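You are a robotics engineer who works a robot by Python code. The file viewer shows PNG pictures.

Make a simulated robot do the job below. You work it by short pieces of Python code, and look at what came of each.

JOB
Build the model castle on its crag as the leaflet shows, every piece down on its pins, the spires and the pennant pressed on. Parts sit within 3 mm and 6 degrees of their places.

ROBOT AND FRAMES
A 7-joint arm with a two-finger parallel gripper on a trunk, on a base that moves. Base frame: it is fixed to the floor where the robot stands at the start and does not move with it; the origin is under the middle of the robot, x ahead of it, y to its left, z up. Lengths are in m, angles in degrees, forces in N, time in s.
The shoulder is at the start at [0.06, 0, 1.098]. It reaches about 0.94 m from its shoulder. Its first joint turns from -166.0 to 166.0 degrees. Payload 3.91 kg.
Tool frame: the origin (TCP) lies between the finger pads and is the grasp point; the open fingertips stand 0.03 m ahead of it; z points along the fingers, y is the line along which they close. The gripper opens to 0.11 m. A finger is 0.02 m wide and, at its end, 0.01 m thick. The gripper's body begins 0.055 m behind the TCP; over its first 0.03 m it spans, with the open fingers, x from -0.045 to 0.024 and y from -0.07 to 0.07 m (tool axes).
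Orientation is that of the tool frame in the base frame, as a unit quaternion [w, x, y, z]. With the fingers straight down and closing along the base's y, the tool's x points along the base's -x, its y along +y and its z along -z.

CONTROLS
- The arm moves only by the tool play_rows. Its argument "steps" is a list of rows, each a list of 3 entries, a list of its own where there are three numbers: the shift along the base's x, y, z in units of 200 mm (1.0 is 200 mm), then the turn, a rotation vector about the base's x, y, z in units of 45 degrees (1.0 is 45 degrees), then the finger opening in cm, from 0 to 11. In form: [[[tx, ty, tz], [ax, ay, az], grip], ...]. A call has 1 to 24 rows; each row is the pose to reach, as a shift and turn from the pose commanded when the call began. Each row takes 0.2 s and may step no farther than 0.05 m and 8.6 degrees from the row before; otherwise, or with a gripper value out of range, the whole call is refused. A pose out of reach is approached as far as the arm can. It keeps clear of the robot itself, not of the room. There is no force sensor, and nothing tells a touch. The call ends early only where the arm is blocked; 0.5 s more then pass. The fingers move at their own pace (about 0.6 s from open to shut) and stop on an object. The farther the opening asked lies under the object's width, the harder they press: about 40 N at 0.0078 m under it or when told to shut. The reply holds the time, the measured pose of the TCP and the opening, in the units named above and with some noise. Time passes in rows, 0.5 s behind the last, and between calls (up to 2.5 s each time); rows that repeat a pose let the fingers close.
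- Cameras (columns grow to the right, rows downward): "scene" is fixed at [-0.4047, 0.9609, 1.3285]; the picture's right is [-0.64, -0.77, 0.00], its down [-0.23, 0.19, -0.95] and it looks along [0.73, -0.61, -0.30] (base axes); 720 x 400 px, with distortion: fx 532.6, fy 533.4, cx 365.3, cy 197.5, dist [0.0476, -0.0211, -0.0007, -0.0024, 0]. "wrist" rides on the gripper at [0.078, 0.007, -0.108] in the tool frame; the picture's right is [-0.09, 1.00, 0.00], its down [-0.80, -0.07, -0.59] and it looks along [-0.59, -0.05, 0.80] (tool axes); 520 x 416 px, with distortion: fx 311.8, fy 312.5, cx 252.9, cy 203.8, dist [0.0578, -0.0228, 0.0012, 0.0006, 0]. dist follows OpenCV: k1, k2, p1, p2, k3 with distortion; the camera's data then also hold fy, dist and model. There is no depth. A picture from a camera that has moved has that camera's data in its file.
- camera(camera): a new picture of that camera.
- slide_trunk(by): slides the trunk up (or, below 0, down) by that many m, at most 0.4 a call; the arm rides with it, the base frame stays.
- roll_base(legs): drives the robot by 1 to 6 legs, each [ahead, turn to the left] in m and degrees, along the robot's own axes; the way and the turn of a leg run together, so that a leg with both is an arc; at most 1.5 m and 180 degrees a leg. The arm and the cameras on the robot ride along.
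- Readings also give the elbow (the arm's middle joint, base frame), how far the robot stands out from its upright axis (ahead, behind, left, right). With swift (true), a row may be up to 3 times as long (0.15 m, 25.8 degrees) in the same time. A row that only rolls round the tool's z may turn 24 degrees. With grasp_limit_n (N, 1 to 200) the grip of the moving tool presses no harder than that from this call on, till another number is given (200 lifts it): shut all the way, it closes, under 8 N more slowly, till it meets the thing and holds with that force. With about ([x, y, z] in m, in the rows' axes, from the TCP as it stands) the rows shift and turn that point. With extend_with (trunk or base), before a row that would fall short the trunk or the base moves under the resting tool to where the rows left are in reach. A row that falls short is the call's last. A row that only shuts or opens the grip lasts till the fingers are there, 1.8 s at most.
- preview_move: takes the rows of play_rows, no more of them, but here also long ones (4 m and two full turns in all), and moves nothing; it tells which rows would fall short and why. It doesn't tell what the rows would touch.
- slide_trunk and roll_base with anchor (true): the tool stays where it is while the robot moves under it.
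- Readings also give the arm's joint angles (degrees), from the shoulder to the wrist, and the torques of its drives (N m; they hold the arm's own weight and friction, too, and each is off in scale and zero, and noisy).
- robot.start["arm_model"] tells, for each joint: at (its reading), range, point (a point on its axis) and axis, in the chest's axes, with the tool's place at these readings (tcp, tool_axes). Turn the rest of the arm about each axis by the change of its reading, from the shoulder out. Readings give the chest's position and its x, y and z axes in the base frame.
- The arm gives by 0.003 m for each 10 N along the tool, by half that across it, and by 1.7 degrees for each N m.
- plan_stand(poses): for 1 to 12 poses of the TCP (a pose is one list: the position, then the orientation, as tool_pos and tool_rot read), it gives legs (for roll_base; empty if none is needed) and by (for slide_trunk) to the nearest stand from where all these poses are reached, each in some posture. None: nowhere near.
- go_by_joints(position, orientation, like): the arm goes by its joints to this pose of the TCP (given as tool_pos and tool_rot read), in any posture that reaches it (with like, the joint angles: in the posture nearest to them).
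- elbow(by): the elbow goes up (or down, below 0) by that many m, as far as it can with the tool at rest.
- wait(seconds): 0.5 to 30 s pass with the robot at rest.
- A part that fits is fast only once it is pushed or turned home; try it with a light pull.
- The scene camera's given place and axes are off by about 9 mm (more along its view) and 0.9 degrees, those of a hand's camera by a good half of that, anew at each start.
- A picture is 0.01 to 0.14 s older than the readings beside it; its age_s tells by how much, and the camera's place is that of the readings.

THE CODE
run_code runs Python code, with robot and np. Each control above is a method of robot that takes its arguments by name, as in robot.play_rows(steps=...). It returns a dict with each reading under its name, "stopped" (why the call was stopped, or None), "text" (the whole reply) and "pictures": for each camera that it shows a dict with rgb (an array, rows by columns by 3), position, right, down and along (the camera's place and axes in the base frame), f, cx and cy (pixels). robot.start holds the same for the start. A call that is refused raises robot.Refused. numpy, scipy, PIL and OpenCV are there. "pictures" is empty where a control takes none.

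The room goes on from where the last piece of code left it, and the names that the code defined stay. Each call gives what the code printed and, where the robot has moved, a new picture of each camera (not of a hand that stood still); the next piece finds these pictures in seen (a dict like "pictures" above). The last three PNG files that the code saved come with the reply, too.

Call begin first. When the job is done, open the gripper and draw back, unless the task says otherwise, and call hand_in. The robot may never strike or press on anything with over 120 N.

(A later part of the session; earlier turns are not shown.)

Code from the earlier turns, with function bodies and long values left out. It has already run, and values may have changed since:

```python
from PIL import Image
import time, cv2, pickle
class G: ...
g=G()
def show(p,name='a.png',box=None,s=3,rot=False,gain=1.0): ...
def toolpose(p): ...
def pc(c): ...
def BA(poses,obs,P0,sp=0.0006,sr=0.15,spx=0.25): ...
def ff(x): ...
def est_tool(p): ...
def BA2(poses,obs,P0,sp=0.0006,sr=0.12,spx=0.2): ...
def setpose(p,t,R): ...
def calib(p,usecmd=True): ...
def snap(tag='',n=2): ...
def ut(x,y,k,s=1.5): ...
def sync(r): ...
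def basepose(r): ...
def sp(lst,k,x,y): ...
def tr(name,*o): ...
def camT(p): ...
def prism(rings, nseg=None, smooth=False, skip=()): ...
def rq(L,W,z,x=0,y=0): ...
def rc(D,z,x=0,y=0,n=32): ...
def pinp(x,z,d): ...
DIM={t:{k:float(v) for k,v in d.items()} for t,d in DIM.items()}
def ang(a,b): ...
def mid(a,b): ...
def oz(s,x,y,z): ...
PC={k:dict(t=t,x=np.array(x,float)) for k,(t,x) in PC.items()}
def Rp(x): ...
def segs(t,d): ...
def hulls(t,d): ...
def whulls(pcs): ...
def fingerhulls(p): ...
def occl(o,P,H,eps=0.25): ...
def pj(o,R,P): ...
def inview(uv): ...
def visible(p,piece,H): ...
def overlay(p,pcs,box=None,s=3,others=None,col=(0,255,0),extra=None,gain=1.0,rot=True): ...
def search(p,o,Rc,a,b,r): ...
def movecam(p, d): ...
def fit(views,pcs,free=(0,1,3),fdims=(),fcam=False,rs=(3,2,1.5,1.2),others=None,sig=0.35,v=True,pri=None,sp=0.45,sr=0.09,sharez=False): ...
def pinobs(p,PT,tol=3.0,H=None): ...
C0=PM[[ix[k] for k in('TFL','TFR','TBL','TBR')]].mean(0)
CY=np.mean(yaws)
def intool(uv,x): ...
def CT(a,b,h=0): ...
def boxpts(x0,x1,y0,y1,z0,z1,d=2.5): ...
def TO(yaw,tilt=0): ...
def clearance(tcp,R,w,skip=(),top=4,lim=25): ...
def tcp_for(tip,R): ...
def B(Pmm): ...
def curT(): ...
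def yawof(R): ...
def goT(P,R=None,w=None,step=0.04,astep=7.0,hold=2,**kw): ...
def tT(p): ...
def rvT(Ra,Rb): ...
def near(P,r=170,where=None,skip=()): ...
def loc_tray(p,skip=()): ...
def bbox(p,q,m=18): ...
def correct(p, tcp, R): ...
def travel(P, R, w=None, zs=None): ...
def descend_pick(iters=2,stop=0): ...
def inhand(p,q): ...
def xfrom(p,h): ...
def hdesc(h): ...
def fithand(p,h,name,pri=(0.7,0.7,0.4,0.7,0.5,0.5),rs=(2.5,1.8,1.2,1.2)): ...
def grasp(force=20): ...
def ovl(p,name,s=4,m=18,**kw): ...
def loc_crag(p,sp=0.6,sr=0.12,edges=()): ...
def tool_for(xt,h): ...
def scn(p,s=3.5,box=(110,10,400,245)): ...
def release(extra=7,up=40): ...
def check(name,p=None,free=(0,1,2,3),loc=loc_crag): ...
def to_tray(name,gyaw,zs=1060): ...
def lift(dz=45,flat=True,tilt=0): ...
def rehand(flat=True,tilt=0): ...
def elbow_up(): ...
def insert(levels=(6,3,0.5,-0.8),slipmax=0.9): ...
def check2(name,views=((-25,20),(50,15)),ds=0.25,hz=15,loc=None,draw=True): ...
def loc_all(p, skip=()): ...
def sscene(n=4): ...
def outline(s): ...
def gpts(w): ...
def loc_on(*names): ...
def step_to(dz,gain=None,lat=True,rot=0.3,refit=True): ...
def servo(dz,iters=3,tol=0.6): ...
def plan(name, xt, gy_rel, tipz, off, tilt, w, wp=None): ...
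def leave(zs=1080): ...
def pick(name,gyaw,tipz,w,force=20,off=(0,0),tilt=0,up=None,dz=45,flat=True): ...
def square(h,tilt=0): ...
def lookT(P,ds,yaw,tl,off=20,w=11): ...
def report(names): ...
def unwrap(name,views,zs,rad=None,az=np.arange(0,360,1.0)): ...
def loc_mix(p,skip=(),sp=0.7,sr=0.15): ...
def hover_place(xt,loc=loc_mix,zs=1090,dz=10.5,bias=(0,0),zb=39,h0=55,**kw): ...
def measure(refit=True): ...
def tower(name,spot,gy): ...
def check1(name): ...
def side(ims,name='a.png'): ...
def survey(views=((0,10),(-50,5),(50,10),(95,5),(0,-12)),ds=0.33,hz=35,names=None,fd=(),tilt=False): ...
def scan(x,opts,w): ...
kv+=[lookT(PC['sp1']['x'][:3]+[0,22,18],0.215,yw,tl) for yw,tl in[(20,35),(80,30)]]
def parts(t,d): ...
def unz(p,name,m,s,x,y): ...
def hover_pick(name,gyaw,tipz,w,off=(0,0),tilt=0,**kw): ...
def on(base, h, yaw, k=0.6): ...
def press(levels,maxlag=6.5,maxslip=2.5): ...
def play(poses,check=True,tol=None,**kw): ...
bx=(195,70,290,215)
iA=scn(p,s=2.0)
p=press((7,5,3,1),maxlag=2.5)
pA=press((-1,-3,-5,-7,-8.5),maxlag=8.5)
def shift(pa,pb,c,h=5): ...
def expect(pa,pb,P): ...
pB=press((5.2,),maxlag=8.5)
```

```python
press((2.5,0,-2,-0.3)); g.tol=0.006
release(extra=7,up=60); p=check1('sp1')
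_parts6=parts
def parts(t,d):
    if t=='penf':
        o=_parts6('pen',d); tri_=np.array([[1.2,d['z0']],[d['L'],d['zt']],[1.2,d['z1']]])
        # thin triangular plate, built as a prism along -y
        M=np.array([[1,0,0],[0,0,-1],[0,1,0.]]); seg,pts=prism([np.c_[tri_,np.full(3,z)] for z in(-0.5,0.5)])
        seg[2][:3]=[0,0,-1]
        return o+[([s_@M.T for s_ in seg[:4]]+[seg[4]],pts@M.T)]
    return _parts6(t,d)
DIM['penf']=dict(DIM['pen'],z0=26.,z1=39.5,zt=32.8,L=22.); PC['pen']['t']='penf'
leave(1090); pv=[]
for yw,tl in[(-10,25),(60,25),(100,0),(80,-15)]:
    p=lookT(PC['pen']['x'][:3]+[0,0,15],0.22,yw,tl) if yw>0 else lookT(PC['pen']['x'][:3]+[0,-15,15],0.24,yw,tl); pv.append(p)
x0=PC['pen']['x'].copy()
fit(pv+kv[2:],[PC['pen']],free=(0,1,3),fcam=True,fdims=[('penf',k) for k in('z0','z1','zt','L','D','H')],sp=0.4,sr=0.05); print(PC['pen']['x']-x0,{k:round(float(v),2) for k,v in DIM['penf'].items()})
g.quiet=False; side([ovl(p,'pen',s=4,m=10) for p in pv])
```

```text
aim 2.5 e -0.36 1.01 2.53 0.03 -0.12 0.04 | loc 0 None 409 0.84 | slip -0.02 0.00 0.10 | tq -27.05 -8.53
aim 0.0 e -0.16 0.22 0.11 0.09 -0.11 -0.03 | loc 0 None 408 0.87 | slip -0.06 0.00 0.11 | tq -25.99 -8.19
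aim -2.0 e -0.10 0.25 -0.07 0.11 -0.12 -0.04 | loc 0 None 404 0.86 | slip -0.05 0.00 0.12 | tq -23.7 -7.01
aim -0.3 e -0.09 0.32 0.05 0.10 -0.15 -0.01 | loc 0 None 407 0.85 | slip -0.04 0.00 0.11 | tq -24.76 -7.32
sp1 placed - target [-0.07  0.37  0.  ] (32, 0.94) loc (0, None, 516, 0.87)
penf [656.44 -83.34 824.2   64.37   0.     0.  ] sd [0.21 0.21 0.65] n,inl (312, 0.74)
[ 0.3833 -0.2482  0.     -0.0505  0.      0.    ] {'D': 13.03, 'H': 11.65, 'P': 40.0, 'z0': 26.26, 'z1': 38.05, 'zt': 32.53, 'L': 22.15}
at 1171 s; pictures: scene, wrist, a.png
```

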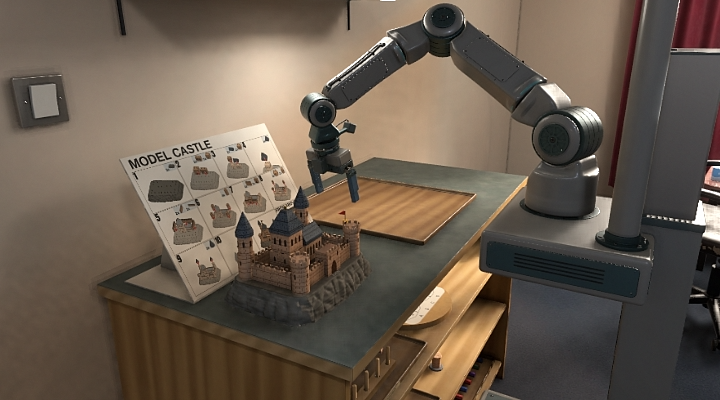

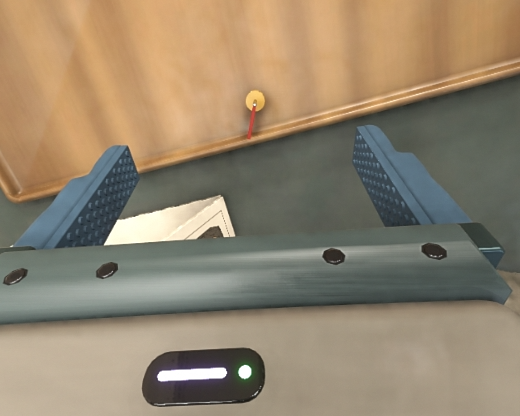

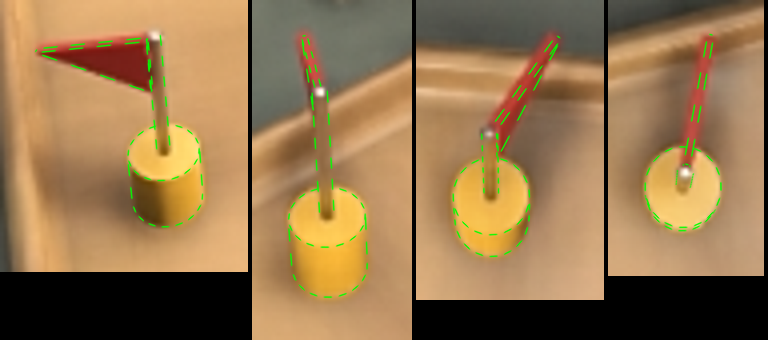

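```python
DIM['penf']['H']=11.7
pick('pen',78,2.2,21,force=25,up=48,dz=50,flat=False)
px_=PC['pyr']['x']; xt=np.r_[px_[0]+0.15,px_[1]+0.15,px_[2]+DIM['pyr']['H'],CY-90,0,0]
hover_place(xt,ytol=1.0,h0=40,zs=1095); Image.fromarray(scn(g.pl['p'],s=3)).save('b.png')
```

```text
elbow [36.0, 17.0, 49.6, 114.3, -15.9, 55.4, 1.3] [1.7 2.6 0.3]
clear [(3.9, 'fing', 'rim')]
tool seen-cmd [ 0.24 -0.68 -0.28] [0.14 0.01 0.12] piece shift [-0.03  0.01  0.   -0.99  0.    0.  ] (47, 0.74) J [24.4, 49.4, 44.0, 102.1, -44.9, 47.8, -36.7]
 at grasp: off [-0.11  0.51  0.47] [-0.22 -0.14  0.08] (44, 0.86)
 at grasp: off [ 0.58  0.   -0.6 ] [0.18 0.05 0.06] (47, 0.89)
before pos [ 0.22  0.52 31.6 ] lean(x,y) [-0.16  0.09] yaw -166.31
width 0.012
closed pos [-0.34 -0.59 31.46] lean(x,y) [-0.22 -0.09] yaw -166.37 (33, 0.73)
held: free pos [-0.41 -0.31 31.5 ] lean(x,y) [-0.15 -0.95] yaw -166.77 | used pos [-0.43 -0.62 31.57] lean(x,y) [-0.17  0.04] yaw -166.31 (32, 0.62) w 0.012
yaw -76.2 clear [(1.6, 'fing', 'pyr')]
Traceback (most recent call last):
  File "code97", line 5, in <module>
    hover_place(xt,ytol=1.0,h0=40,zs=1095); Image.fromarray(scn(g.pl['p'],s=3)).save('b.png')
    ~~~~~~~~~~~^^^^^^^^^^^^^^^^^^^^^^^^^^^
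  File "code70", line 5, in hover_place
    if cl and cl[0][0]<kw.get('mincl',2.0): raise RuntimeError('tight')
                                            ^^^^^^^^^^^^^^^^^^^^^^^^^^^
RuntimeError: tight
at 1186 s; pictures: scene, wrist, a.png
```

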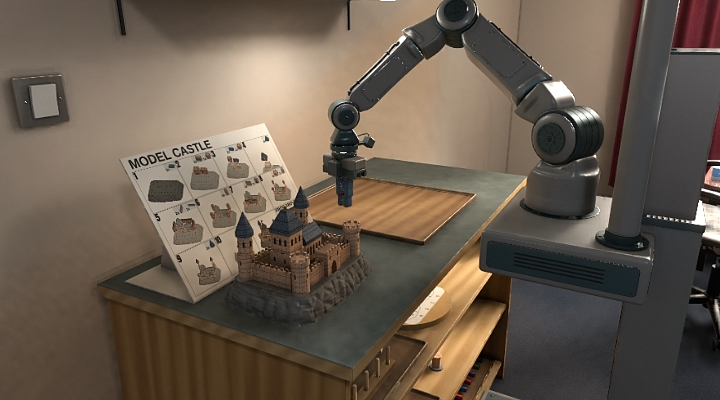

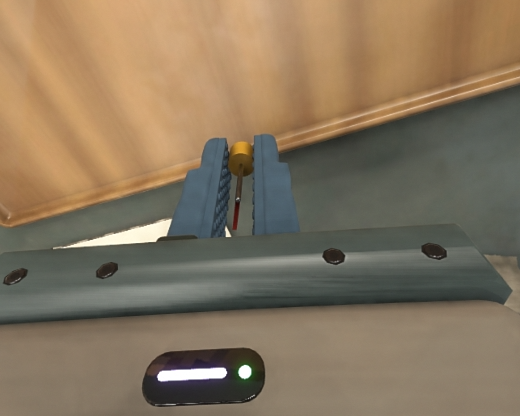

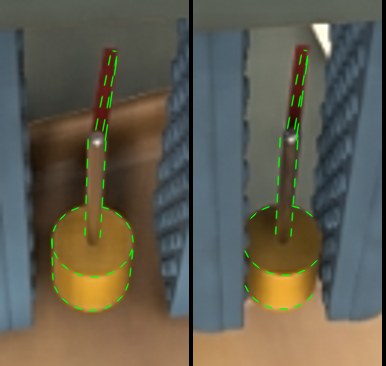

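```python
g.h[0][1]=-0.42
hover_place(xt,ytol=1.0,h0=40,zs=1095,mincl=1.0); Image.fromarray(scn(g.pl['p'],s=3)).save('b.png')
```

```text
yaw -76.2 clear [(1.6, 'fing', 'pyr')]
elbow [28.1, 18.8, 41.2, 107.4, -14.0, 59.0, -58.5] [-0.7  2.1  0.8]
 e 0.71 -0.31 39.06 0.15 0.02 -0.12 | loc 0 None 686 0.82 | slip 0.01 -0.22 -0.03 | tq -22.64 -8.34
 e 1.48 -0.90 16.27 0.15 0.01 -0.14 | loc 0 None 666 0.83 | slip 0.03 -0.19 -0.02 | tq -22.9 -8.19
 e -1.32 0.62 10.54 0.15 0.03 -0.14 | loc 0 None 672 0.85 | slip 0.09 -0.21 -0.01 | tq -22.7 -8.08
 e -0.72 -0.00 10.30 0.15 -0.01 -0.13 | loc 0 None 683 0.83 | slip 0.08 -0.21 -0.02 | tq -22.49 -7.88
 e 0.76 -0.19 10.16 0.16 0.00 -0.10 | loc 0 None 676 0.84 | slip 0.07 -0.21 -0.03 | tq -23.06 -8.13
J [-37.1, 40.7, 12.0, 77.2, -9.0, 63.1, 126.2]
at 1200 s; pictures: scene, wrist, b.png
```

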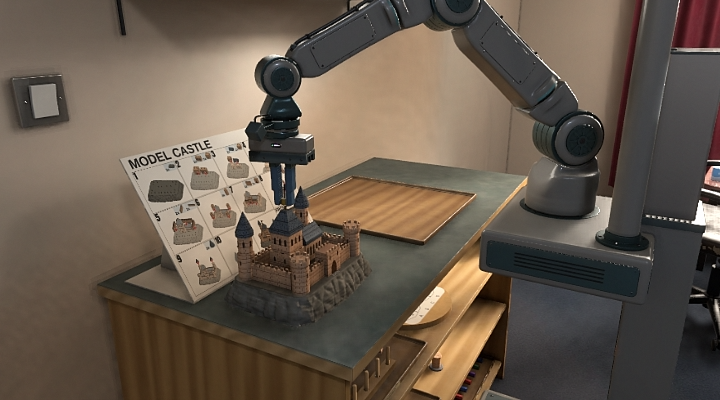

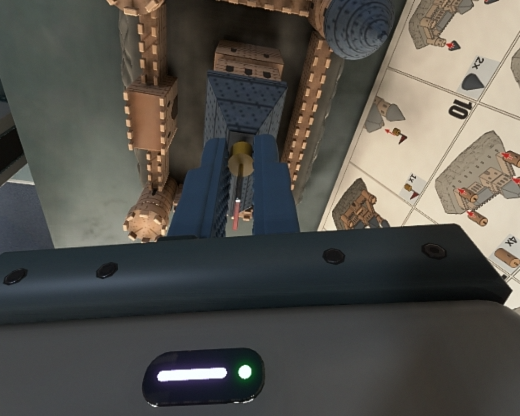

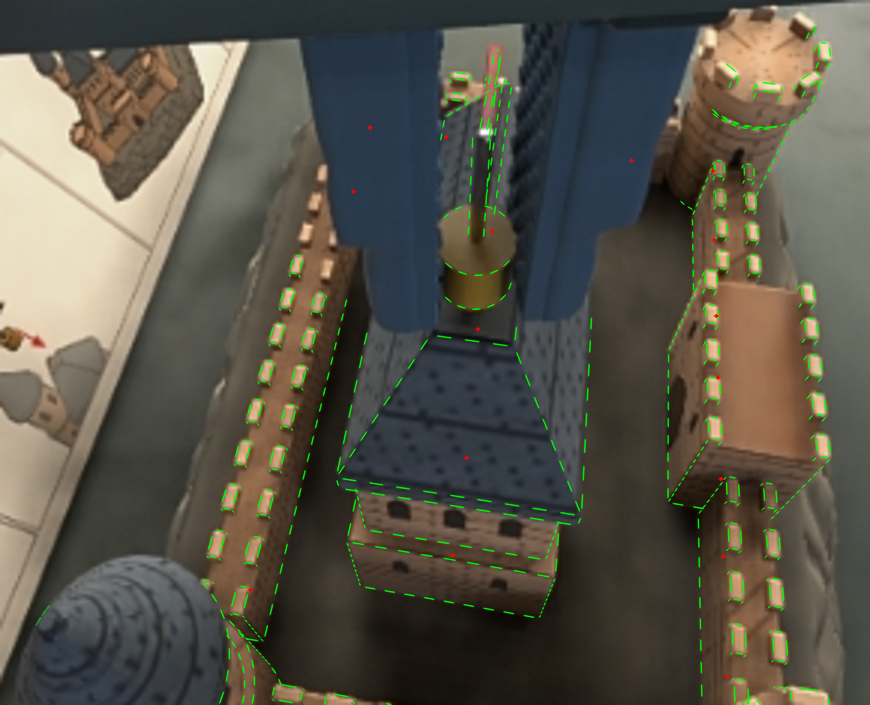

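```python
g.pl['base']=-np.mean(g.pl['offs'][-4:],0); g.pl['s0']=g.hm[0].copy()
p=press((7,5,3,1),maxlag=2.2,maxslip=1.0)
if g.pl['e'][2]>2.8: raise RuntimeError('stalled')
g.tol=0.014; g.pl['base']=g.pl['base']+[0.4,0.4,0]
pA=press((-1,-3,-5,-7),maxlag=7.5,maxslip=1.2); pB=press((-3,0,3.5),maxlag=8.5)
for nm,P in(('pyr base edge',PC['pyr']['x'][:3]+[-23.7,23.7,6.6]),('pyr base edge2',PC['pyr']['x'][:3]+[23.7,23.7,6.6]),('upper window',PC['upper']['x'][:3]+[0,21,20])):
    c=pj(*camT(pA),np.array([P]))[0]; print(nm,shift(pA,pB,c,5),'if left behind',expect(pA,pB,P))
side([np.array(show(q,None,box=(190,30,300,235),s=3.5,rot=True,gain=1.6)) for q in(pA,pB)],'b.png')
```

```text
aim 7.0 e 0.09 0.09 7.10 0.16 -0.01 -0.13 | loc 0 None 678 0.87 | slip 0.12 -0.14 0.01 | tq -22.88 -7.9
aim 5.0 e -0.20 -0.90 4.63 0.14 0.01 -0.12 | loc 0 None 682 0.83 | slip 0.10 -0.14 -0.01 | tq -22.87 -8.22
aim 3.0 e -0.05 -0.25 2.44 0.15 -0.02 -0.17 | loc 0 None 687 0.83 | slip 0.09 -0.14 -0.01 | tq -22.77 -7.98
aim 1.0 e -0.59 -0.14 0.25 0.15 0.03 -0.10 | loc 0 None 676 0.84 | slip 0.13 -0.23 0.01 | tq -22.53 -7.89
aim -1.0 e 0.22 0.51 -0.72 0.16 0.07 -0.22 | loc 0 None 679 0.83 | slip 0.03 -0.12 -0.01 | tq -22.65 -7.43
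aim -3.0 e 0.14 0.52 -0.97 0.14 0.17 -0.32 | loc 0 None 674 0.82 | slip 0.05 -0.12 0.01 | tq -18.72 -5.51
aim -5.0 e 0.18 0.59 -1.12 0.13 0.15 -0.34 | loc 0 None 673 0.82 | slip 0.05 -0.12 0.01 | tq -17.61 -4.7
aim -7.0 e 0.18 0.55 -1.27 0.12 0.22 -0.39 | loc 0 None 670 0.82 | slip 0.03 -0.14 -0.01 | tq -15.42 -3.37
aim -3.0 e 0.08 0.52 -0.86 0.13 0.08 -0.26 | loc 0 None 671 0.8 | slip 0.03 -0.09 -0.01 | tq -20.13 -6.72
aim 0.0 e 0.39 0.09 -0.68 0.15 0.05 -0.25 | loc 0 None 674 0.83 | slip 0.03 -0.07 -0.02 | tq -22.66 -7.96
aim 3.5 e -0.16 0.47 3.35 0.16 0.01 -0.19 | loc 0 None 677 0.82 | slip 0.09 -0.03 -0.01 | tq -22.47 -7.72
pyr base edge ([1.625, -2.5], 0.93) if left behind [ 1.85 -2.78]
pyr base edge2 ([0.0, -2.375], 0.98) if left behind [ 0.11 -2.83]
upper window ([1.0, -2.5], 0.99) if left behind [ 0.99 -2.49]
at 1215 s; pictures: scene, wrist, b.png
```

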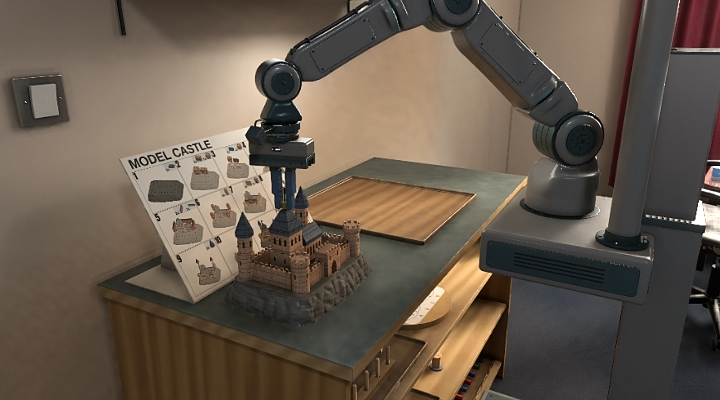

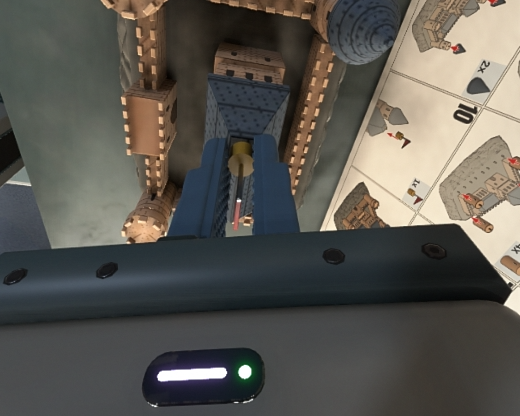

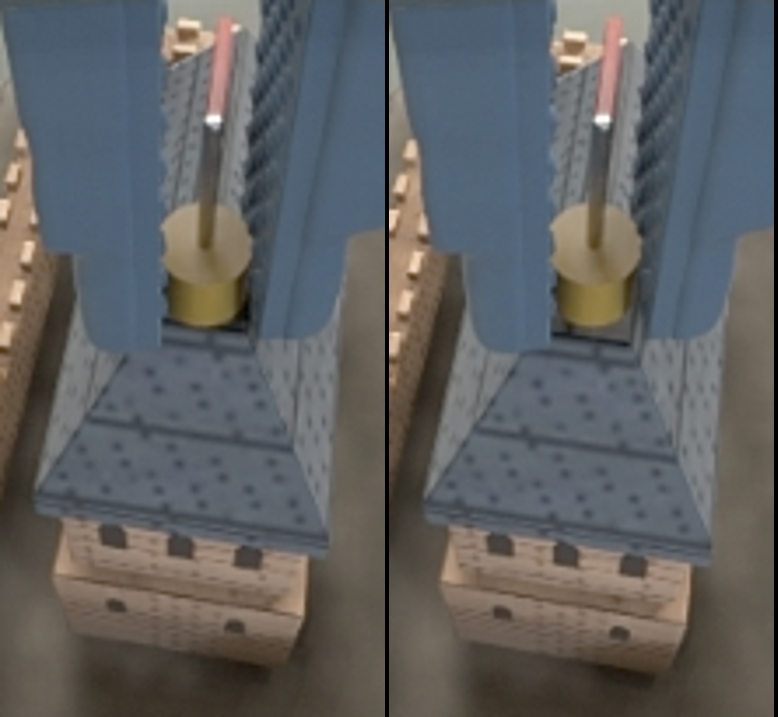

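```python
g.pl['base']=g.pl['base']-[0.3,0.3,0]
press((1.5,0),maxlag=8.5)
play([(g.p,g.R,1.8)]*4); P0_=curT()
goT(P0_+[0,0,3.3],step=0.002,hold=3)
p=snap('regrip'); q=PC['pen']; q['x']=g.pl['xt'].copy(); loc_mix(p,skip=['pen']); fit([p],[q],free=(0,1,3),pri=(1,1,1,3,1,1),others=near(C0,200),v=False)
print('pen on seat',(q['x']-g.pl['xt']).round(2),q['q'],'in tool',hdesc(inhand(p,q))); i0=np.array(show(p,None,box=(205,100,275,235),s=5,rot=True,gain=1.6))
g.pick=dict(name='pen',p=p); p1=grasp(25)
side([i0,np.array(show(p1,None,box=(205,100,275,235),s=5,rot=True,gain=1.6))],'b.png')
```

```text
aim 1.5 e -0.45 -0.31 0.87 0.14 0.04 -0.15 | loc 0 None 672 0.84 | slip 0.08 -0.01 -0.01 | tq -23.07 -7.95
aim 0.0 e -0.38 -0.10 0.59 0.14 0.04 -0.15 | loc 0 None 677 0.84 | slip 0.07 0.00 -0.01 | tq -23.0 -8.12
pen on seat [-0.28  0.37  0.    0.99  0.    0.  ] (46, 0.87) in tool pos [ 0.33 -0.94 34.92] lean(x,y) [-0.17  0.18] yaw -167.16
before pos [ 0.33 -0.94 34.92] lean(x,y) [-0.17  0.18] yaw -167.16
width 0.0118
closed pos [ 0.16 -0.4  34.86] lean(x,y) [-0.12 -0.01] yaw -166.93 (29, 0.9)
at 1222 s; pictures: scene, wrist, b.png
```

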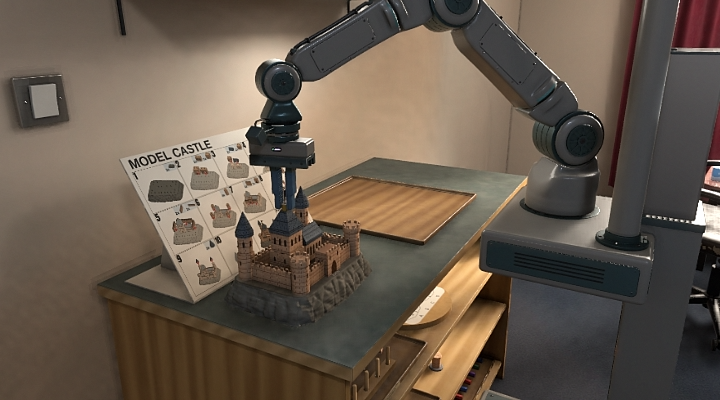

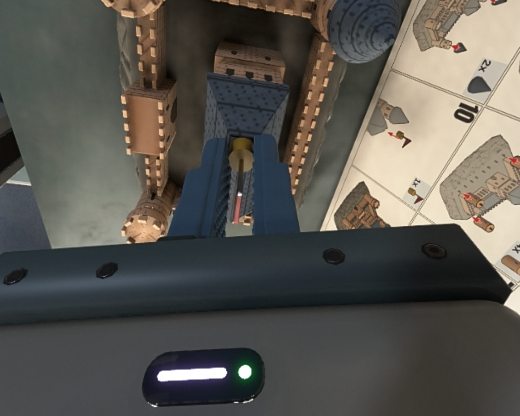

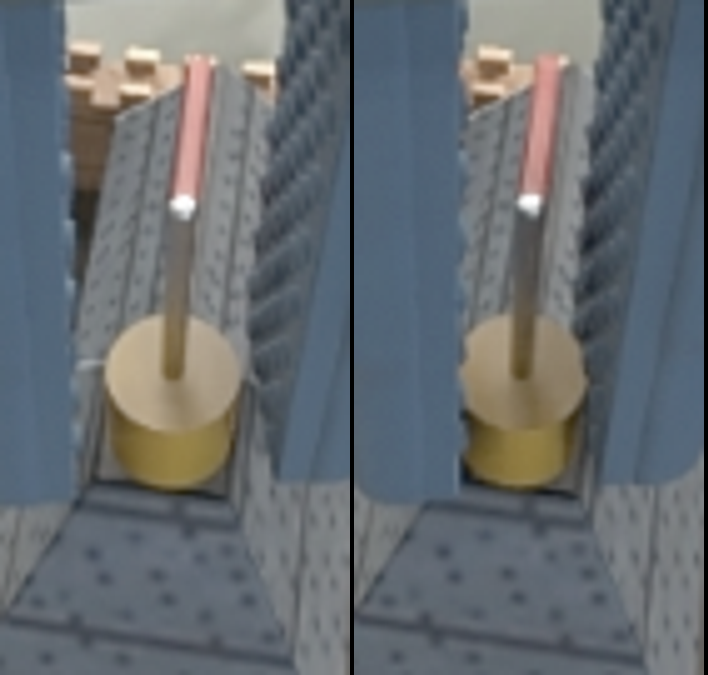

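```python
g.pl['offs']=[]; g.pl.pop('base'); g.hm=g.h; p,e=measure(); g.pl['base']=curT()-[e[0]*.5,e[1]*.5,e[2]]; g.pl['s0']=g.hm[0].copy()
pA=press((-2,-4,-6,-7.5),maxlag=8,maxslip=1.5); pB=press((-3,0,3.5),maxlag=8.5)
def pulltest():
    for nm,P in(('pyr base edge',PC['pyr']['x'][:3]+[-23.7,23.7,6.6]),('pyr face',PC['pyr']['x'][:3]+[0,16,23]),('upper window',PC['upper']['x'][:3]+[0,21,20])):
        c=pj(*camT(pA),np.array([P]))[0]; print(nm,shift(pA,pB,c,5),'if left behind',expect(pA,pB,P))
    side([np.array(show(q,None,box=(190,30,300,235),s=3.5,rot=True,gain=1.6)) for q in(pA,pB)],'b.png')
pulltest()
```

```text
e -0.11 0.28 -0.22 0.75 -0.03 -0.20 | loc 0 None 696 0.82 | slip 0.07 0.02 -0.01 | tq -22.39 -7.86
aim -2.0 e -0.16 0.15 -0.25 0.73 -0.03 -0.21 | loc 0 None 691 0.81 | slip 0.09 0.08 -0.01 | tq -20.01 -6.64
aim -4.0 e -0.30 0.15 -0.28 0.74 0.04 -0.36 | loc 0 None 682 0.82 | slip 0.04 0.11 -0.01 | tq -17.6 -5.0
aim -6.0 e -0.22 0.16 -0.43 0.74 0.09 -0.40 | loc 0 None 684 0.83 | slip -0.02 0.03 -0.03 | tq -15.59 -3.85
aim -7.5 e -0.16 0.22 -0.49 0.75 0.08 -0.39 | loc 0 None 687 0.82 | slip 0.02 0.08 -0.02 | tq -14.44 -3.48
aim -3.0 e -0.19 0.23 -0.27 0.75 0.02 -0.29 | loc 0 None 684 0.84 | slip 0.05 0.07 -0.01 | tq -19.03 -6.42
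aim 0.0 e -0.23 0.41 0.08 0.76 -0.05 -0.26 | loc 0 None 691 0.82 | slip 0.09 0.10 -0.00 | tq -22.39 -7.91
aim 3.5 e -0.36 0.70 3.06 0.74 -0.08 -0.24 | loc 0 None 687 0.8 | slip 0.07 0.10 -0.01 | tq -22.84 -8.08
pyr base edge ([0.125, 0.0], 0.96) if left behind [ 1.18 -1.06]
pyr face ([0.0, 0.0], 0.99) if left behind [ 0.41 -1.57]
upper window ([0.25, -1.0], 0.93) if left behind [ 0.5  -1.01]
at 1231 s; pictures: scene, wrist, b.png
```

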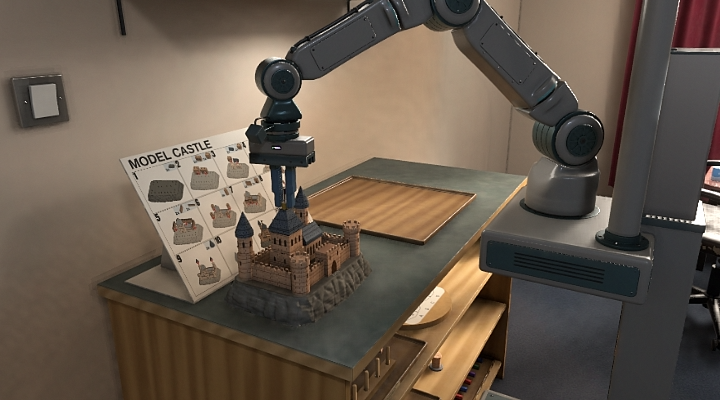

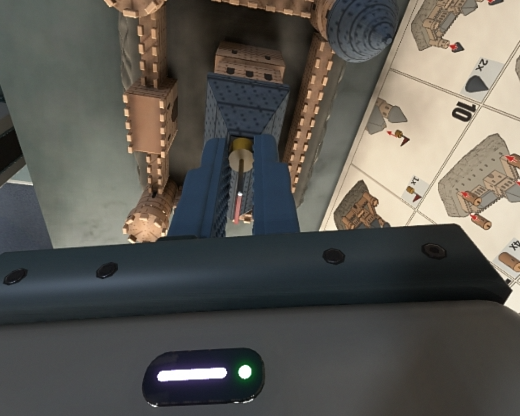

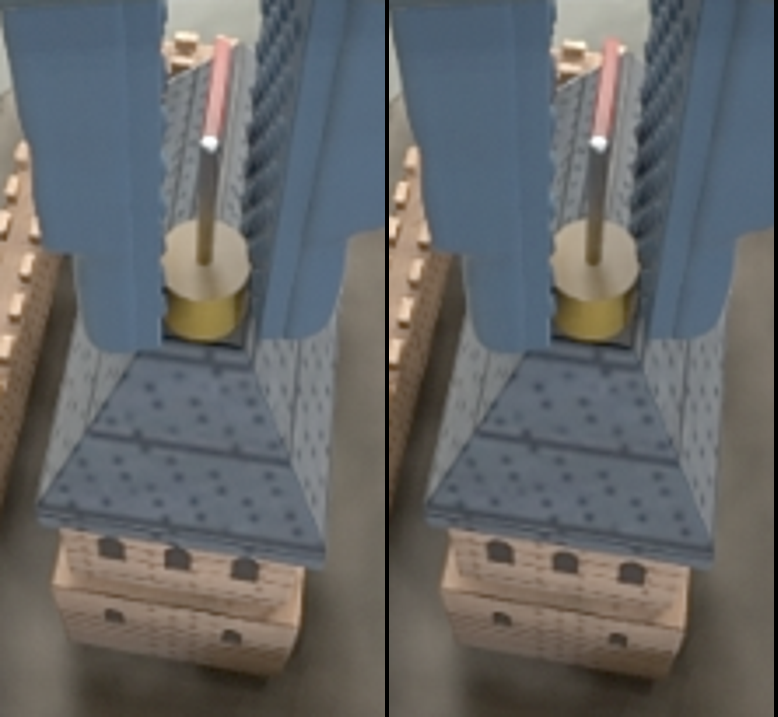

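```python
g.pl['base']=g.pl['base']+[0.8,0.4,0]
press((2,0,-2,-0.2),maxlag=3,maxslip=1.5); g.tol=0.006
release(extra=9,up=62)
pl_=[p for p in g.log if p['tag']=='place' and abs(p['width']-0.0322)<0.00006 and abs(tT(p)[1]-149)<3]
zs_=[p['cmd_p'][2] for p in pl_]; i=int(np.argmin(zs_)); a_,b_=pl_[i],pl_[i+3]; print((tT(b_)-tT(a_)).round(2))
print('sp2: turret window',shift(a_,b_,(290-197/4,215-398/4),4),'if left behind',expect(a_,b_,PC['tur2']['x'][:3]+[-13.5,0,20]))
g.zsafe=1100
sv=survey(views=((0,25),(-45,15),(-75,5),(50,20),(100,10),(0,-5)),ds=0.37,hz=60)
print('flag direction rel. to leaflet',PC['pen']['x'][3]-(CY-90))
Image.fromarray(overlay(sv[0],near(C0,200),box=(90,0,430,245),s=3.2)).save('b.png')
```

```text
aim 2.0 e -0.08 0.72 1.63 0.78 -0.08 -0.25 | loc 0 None 688 0.84 | slip 0.08 0.08 -0.01 | tq -23.06 -8.42
aim 0.0 e 0.12 0.89 -0.04 0.77 -0.10 -0.27 | loc 0 None 677 0.82 | slip 0.06 0.05 -0.01 | tq -22.77 -8.08
aim -2.0 e 0.09 0.75 -0.24 0.76 -0.06 -0.31 | loc 0 None 680 0.82 | slip 0.09 0.05 -0.01 | tq -20.44 -6.67
aim -0.2 e 0.12 0.83 -0.11 0.77 -0.10 -0.27 | loc 0 None 681 0.81 | slip 0.07 0.04 -0.01 | tq -22.21 -7.93
[-0.29  0.62  4.13]
sp2: turret window ([0.0, 0.0], 1.0) if left behind [-0.67 -2.32]
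keep    off [-0.48 -0.58 -0.42] yaw -0.0 (329, 0.81)
hall    off [-0.68 -0.28 -0.02] yaw 0.3 (153, 0.91)
upper   off [-0.97 -0.61 -0.31] yaw 0.6 (155, 0.83)
pyr     off [-0.86 -0.23  0.06] yaw 0.6 (482, 0.74)
roof    off [-0.65 -0.65 -0.17] yaw 0.5 (517, 0.74)
TA      off [-0.3   0.53 -0.13] yaw 0.0 (205, 0.84)
TB      off [ 0.02  0.08 -0.64] yaw 0.0 (93, 0.88)
TC      off [-0.44  0.11 -0.08] yaw 0.0 (187, 0.89)
TD      off [-0.58  0.03 -0.63] yaw 0.0 (116, 0.81)
tur1    off [-0.53  0.92 -0.44] yaw 0.0 (109, 0.76)
tur2    off [-0.47 -0.12 -0.1 ] yaw 0.0 (102, 0.55)
sp1     off [-0.61  0.84 -0.49] yaw 0.0 (174, 0.95)
sp2     off [-0.73  0.11 -0.23] yaw 0.0 (168, 0.91)
cr1     off [ 0.17 -0.01 -0.7 ] yaw 0.0 (330, 0.8)
cr2     off [-1.06 -0.41 -0.39] yaw 0.0 (361, 0.77)
pen     off [-1.05  0.05  1.02] yaw 0.0 (306, 0.73)
long    off [ 0.13 -0.72 -0.1 ] yaw 0.1 (1010, 0.8)
sideA   off [ 0.1  -0.42 -0.16] yaw 0.2 (508, 0.81)
sideB   off [-0.31 -0.19  0.08] yaw 0.2 (614, 0.86)
shortA  off [-0.45 -0.13 -0.29] yaw 0.1 (397, 0.84)
shortB  off [ 0.08 -0.08 -0.22] yaw 0.5 (411, 0.82)
gate    off [-0.05 -0.25 -0.07] yaw 0.0 (572, 0.86)
flag direction rel. to leaflet 0.23669288167465652
at 1257 s; pictures: scene, wrist, b.png
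```

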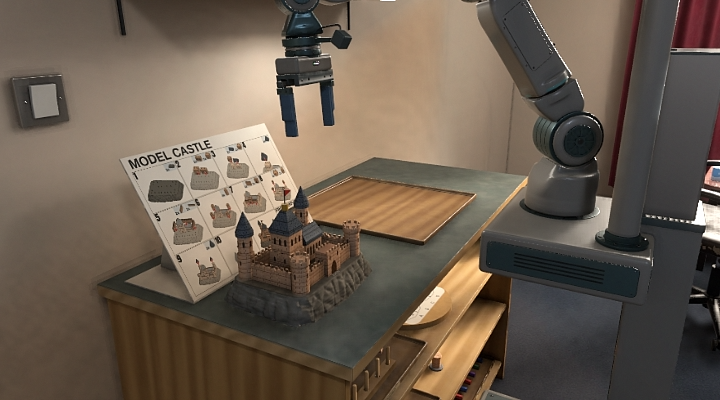

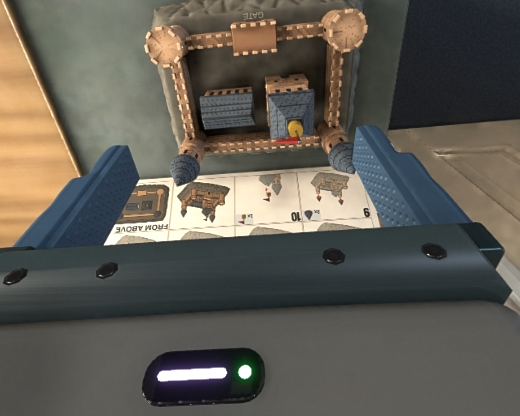

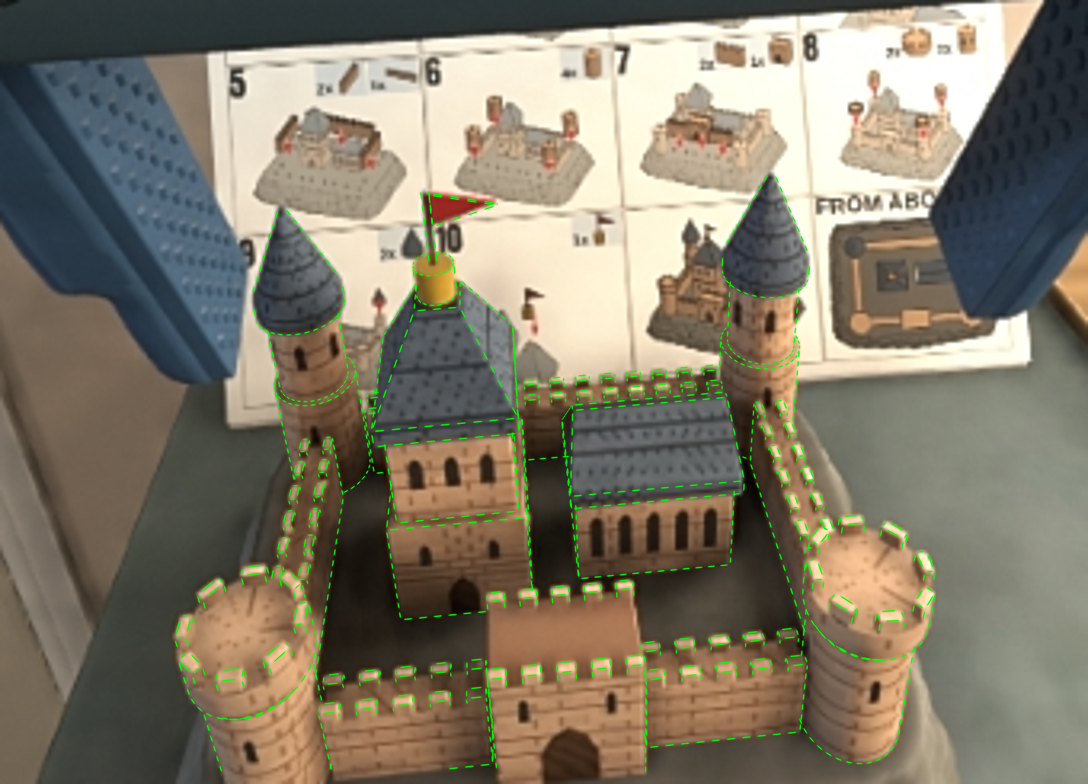

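```python
ims=[]
for yw,tl,P,ds in[(35,55,CT(10,20,105),0.27),(75,50,CT(10,10,100),0.30)]:
    try:
        p=lookT(P,ds,yw,tl); ims.append(np.array(show(p,None,box=(130,0,370,235),s=3.3,rot=True,gain=1.3)))
    except RuntimeError as ex: print(yw,ex)
side(ims,'b.png')
```

```text
at 1265 s; pictures: scene, wrist, b.png
```

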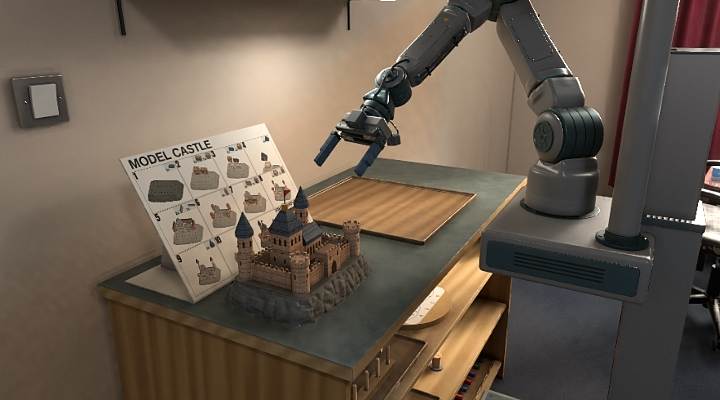

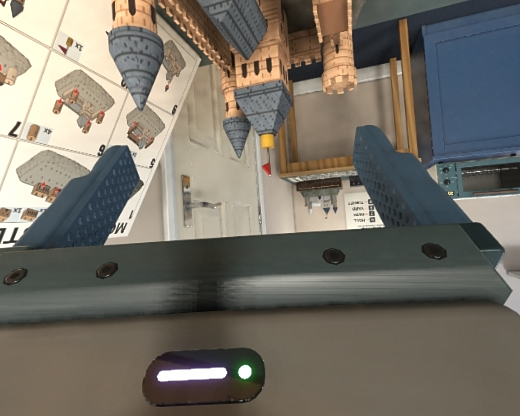

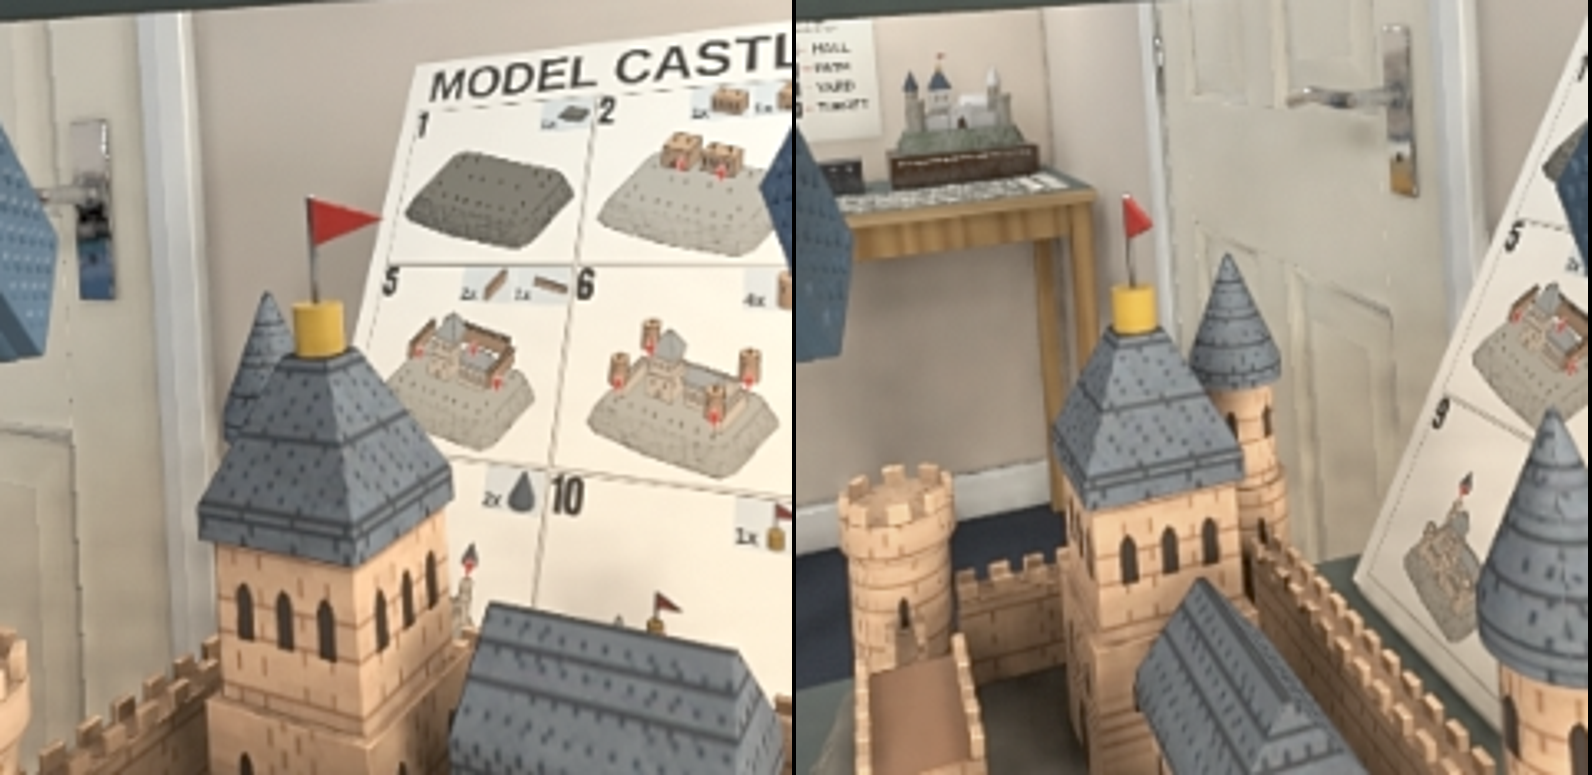

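```python
goT(curT()+[-20,-40,70],step=0.03); goT([470,-200,1170],TO(0),w=11,hold=3); r=robot.wait(seconds=2); print(r['tool_pos'],r['width'])
s=sscene(4); show(s,'b.png',box=(110,110,490,330),s=3.5)
```

```text
[0.5113, -0.0081, 1.1695] 0.1099
at 1272 s; pictures: scene, wrist, b.png
```

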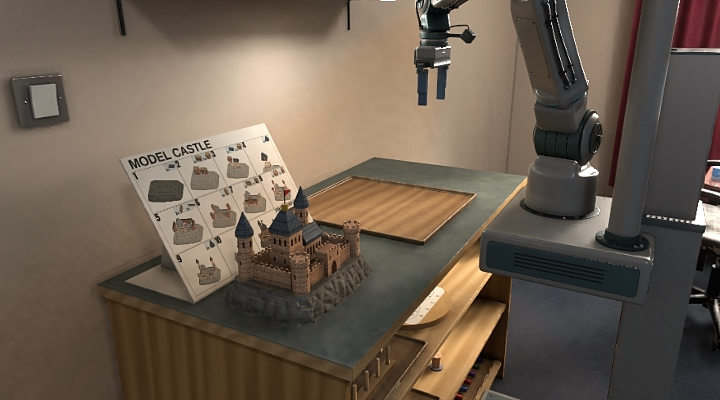

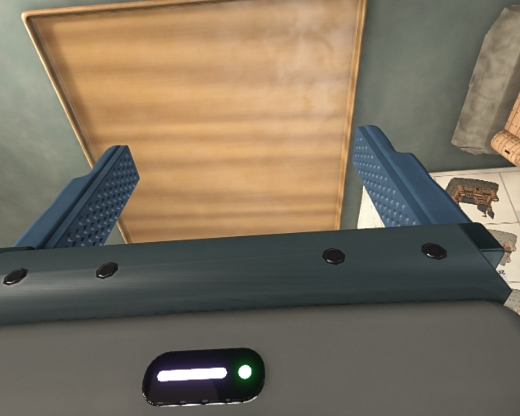

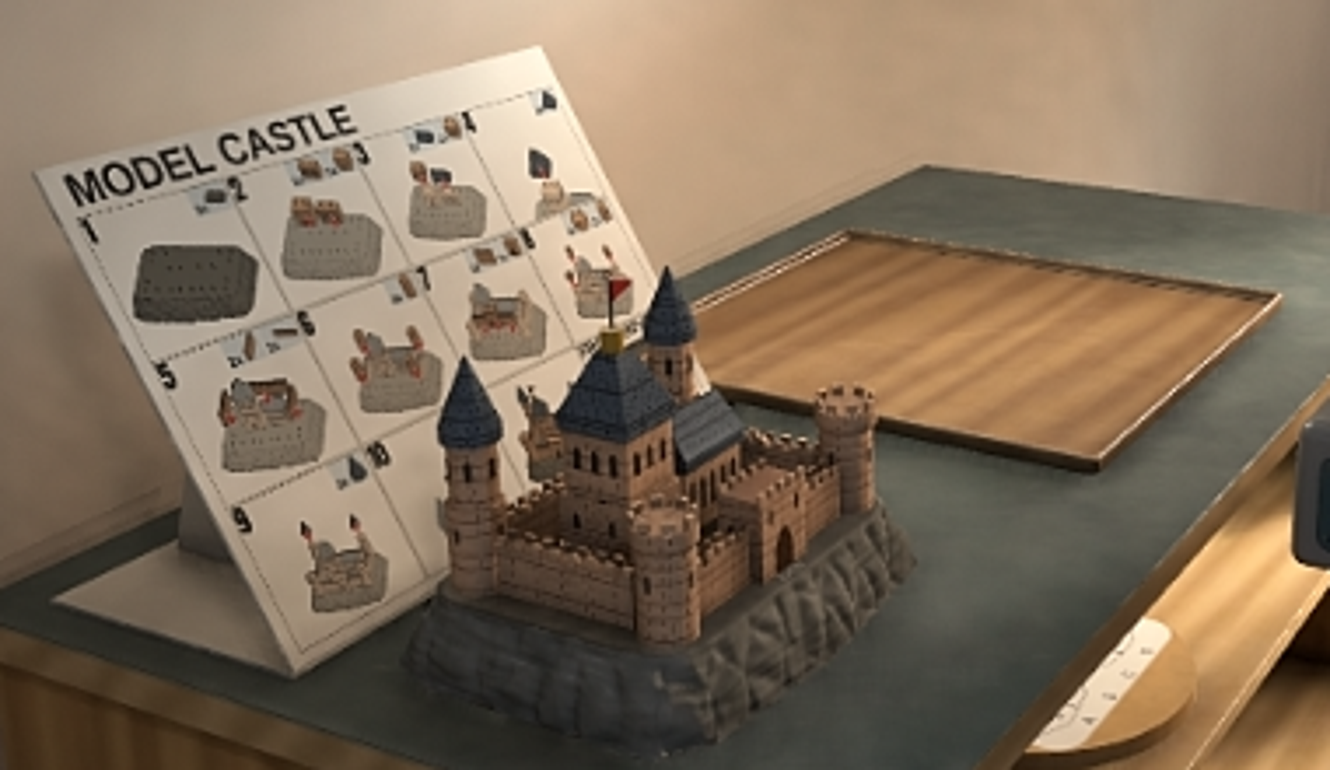

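Request:
hand_in()

```text
Handed in.
```

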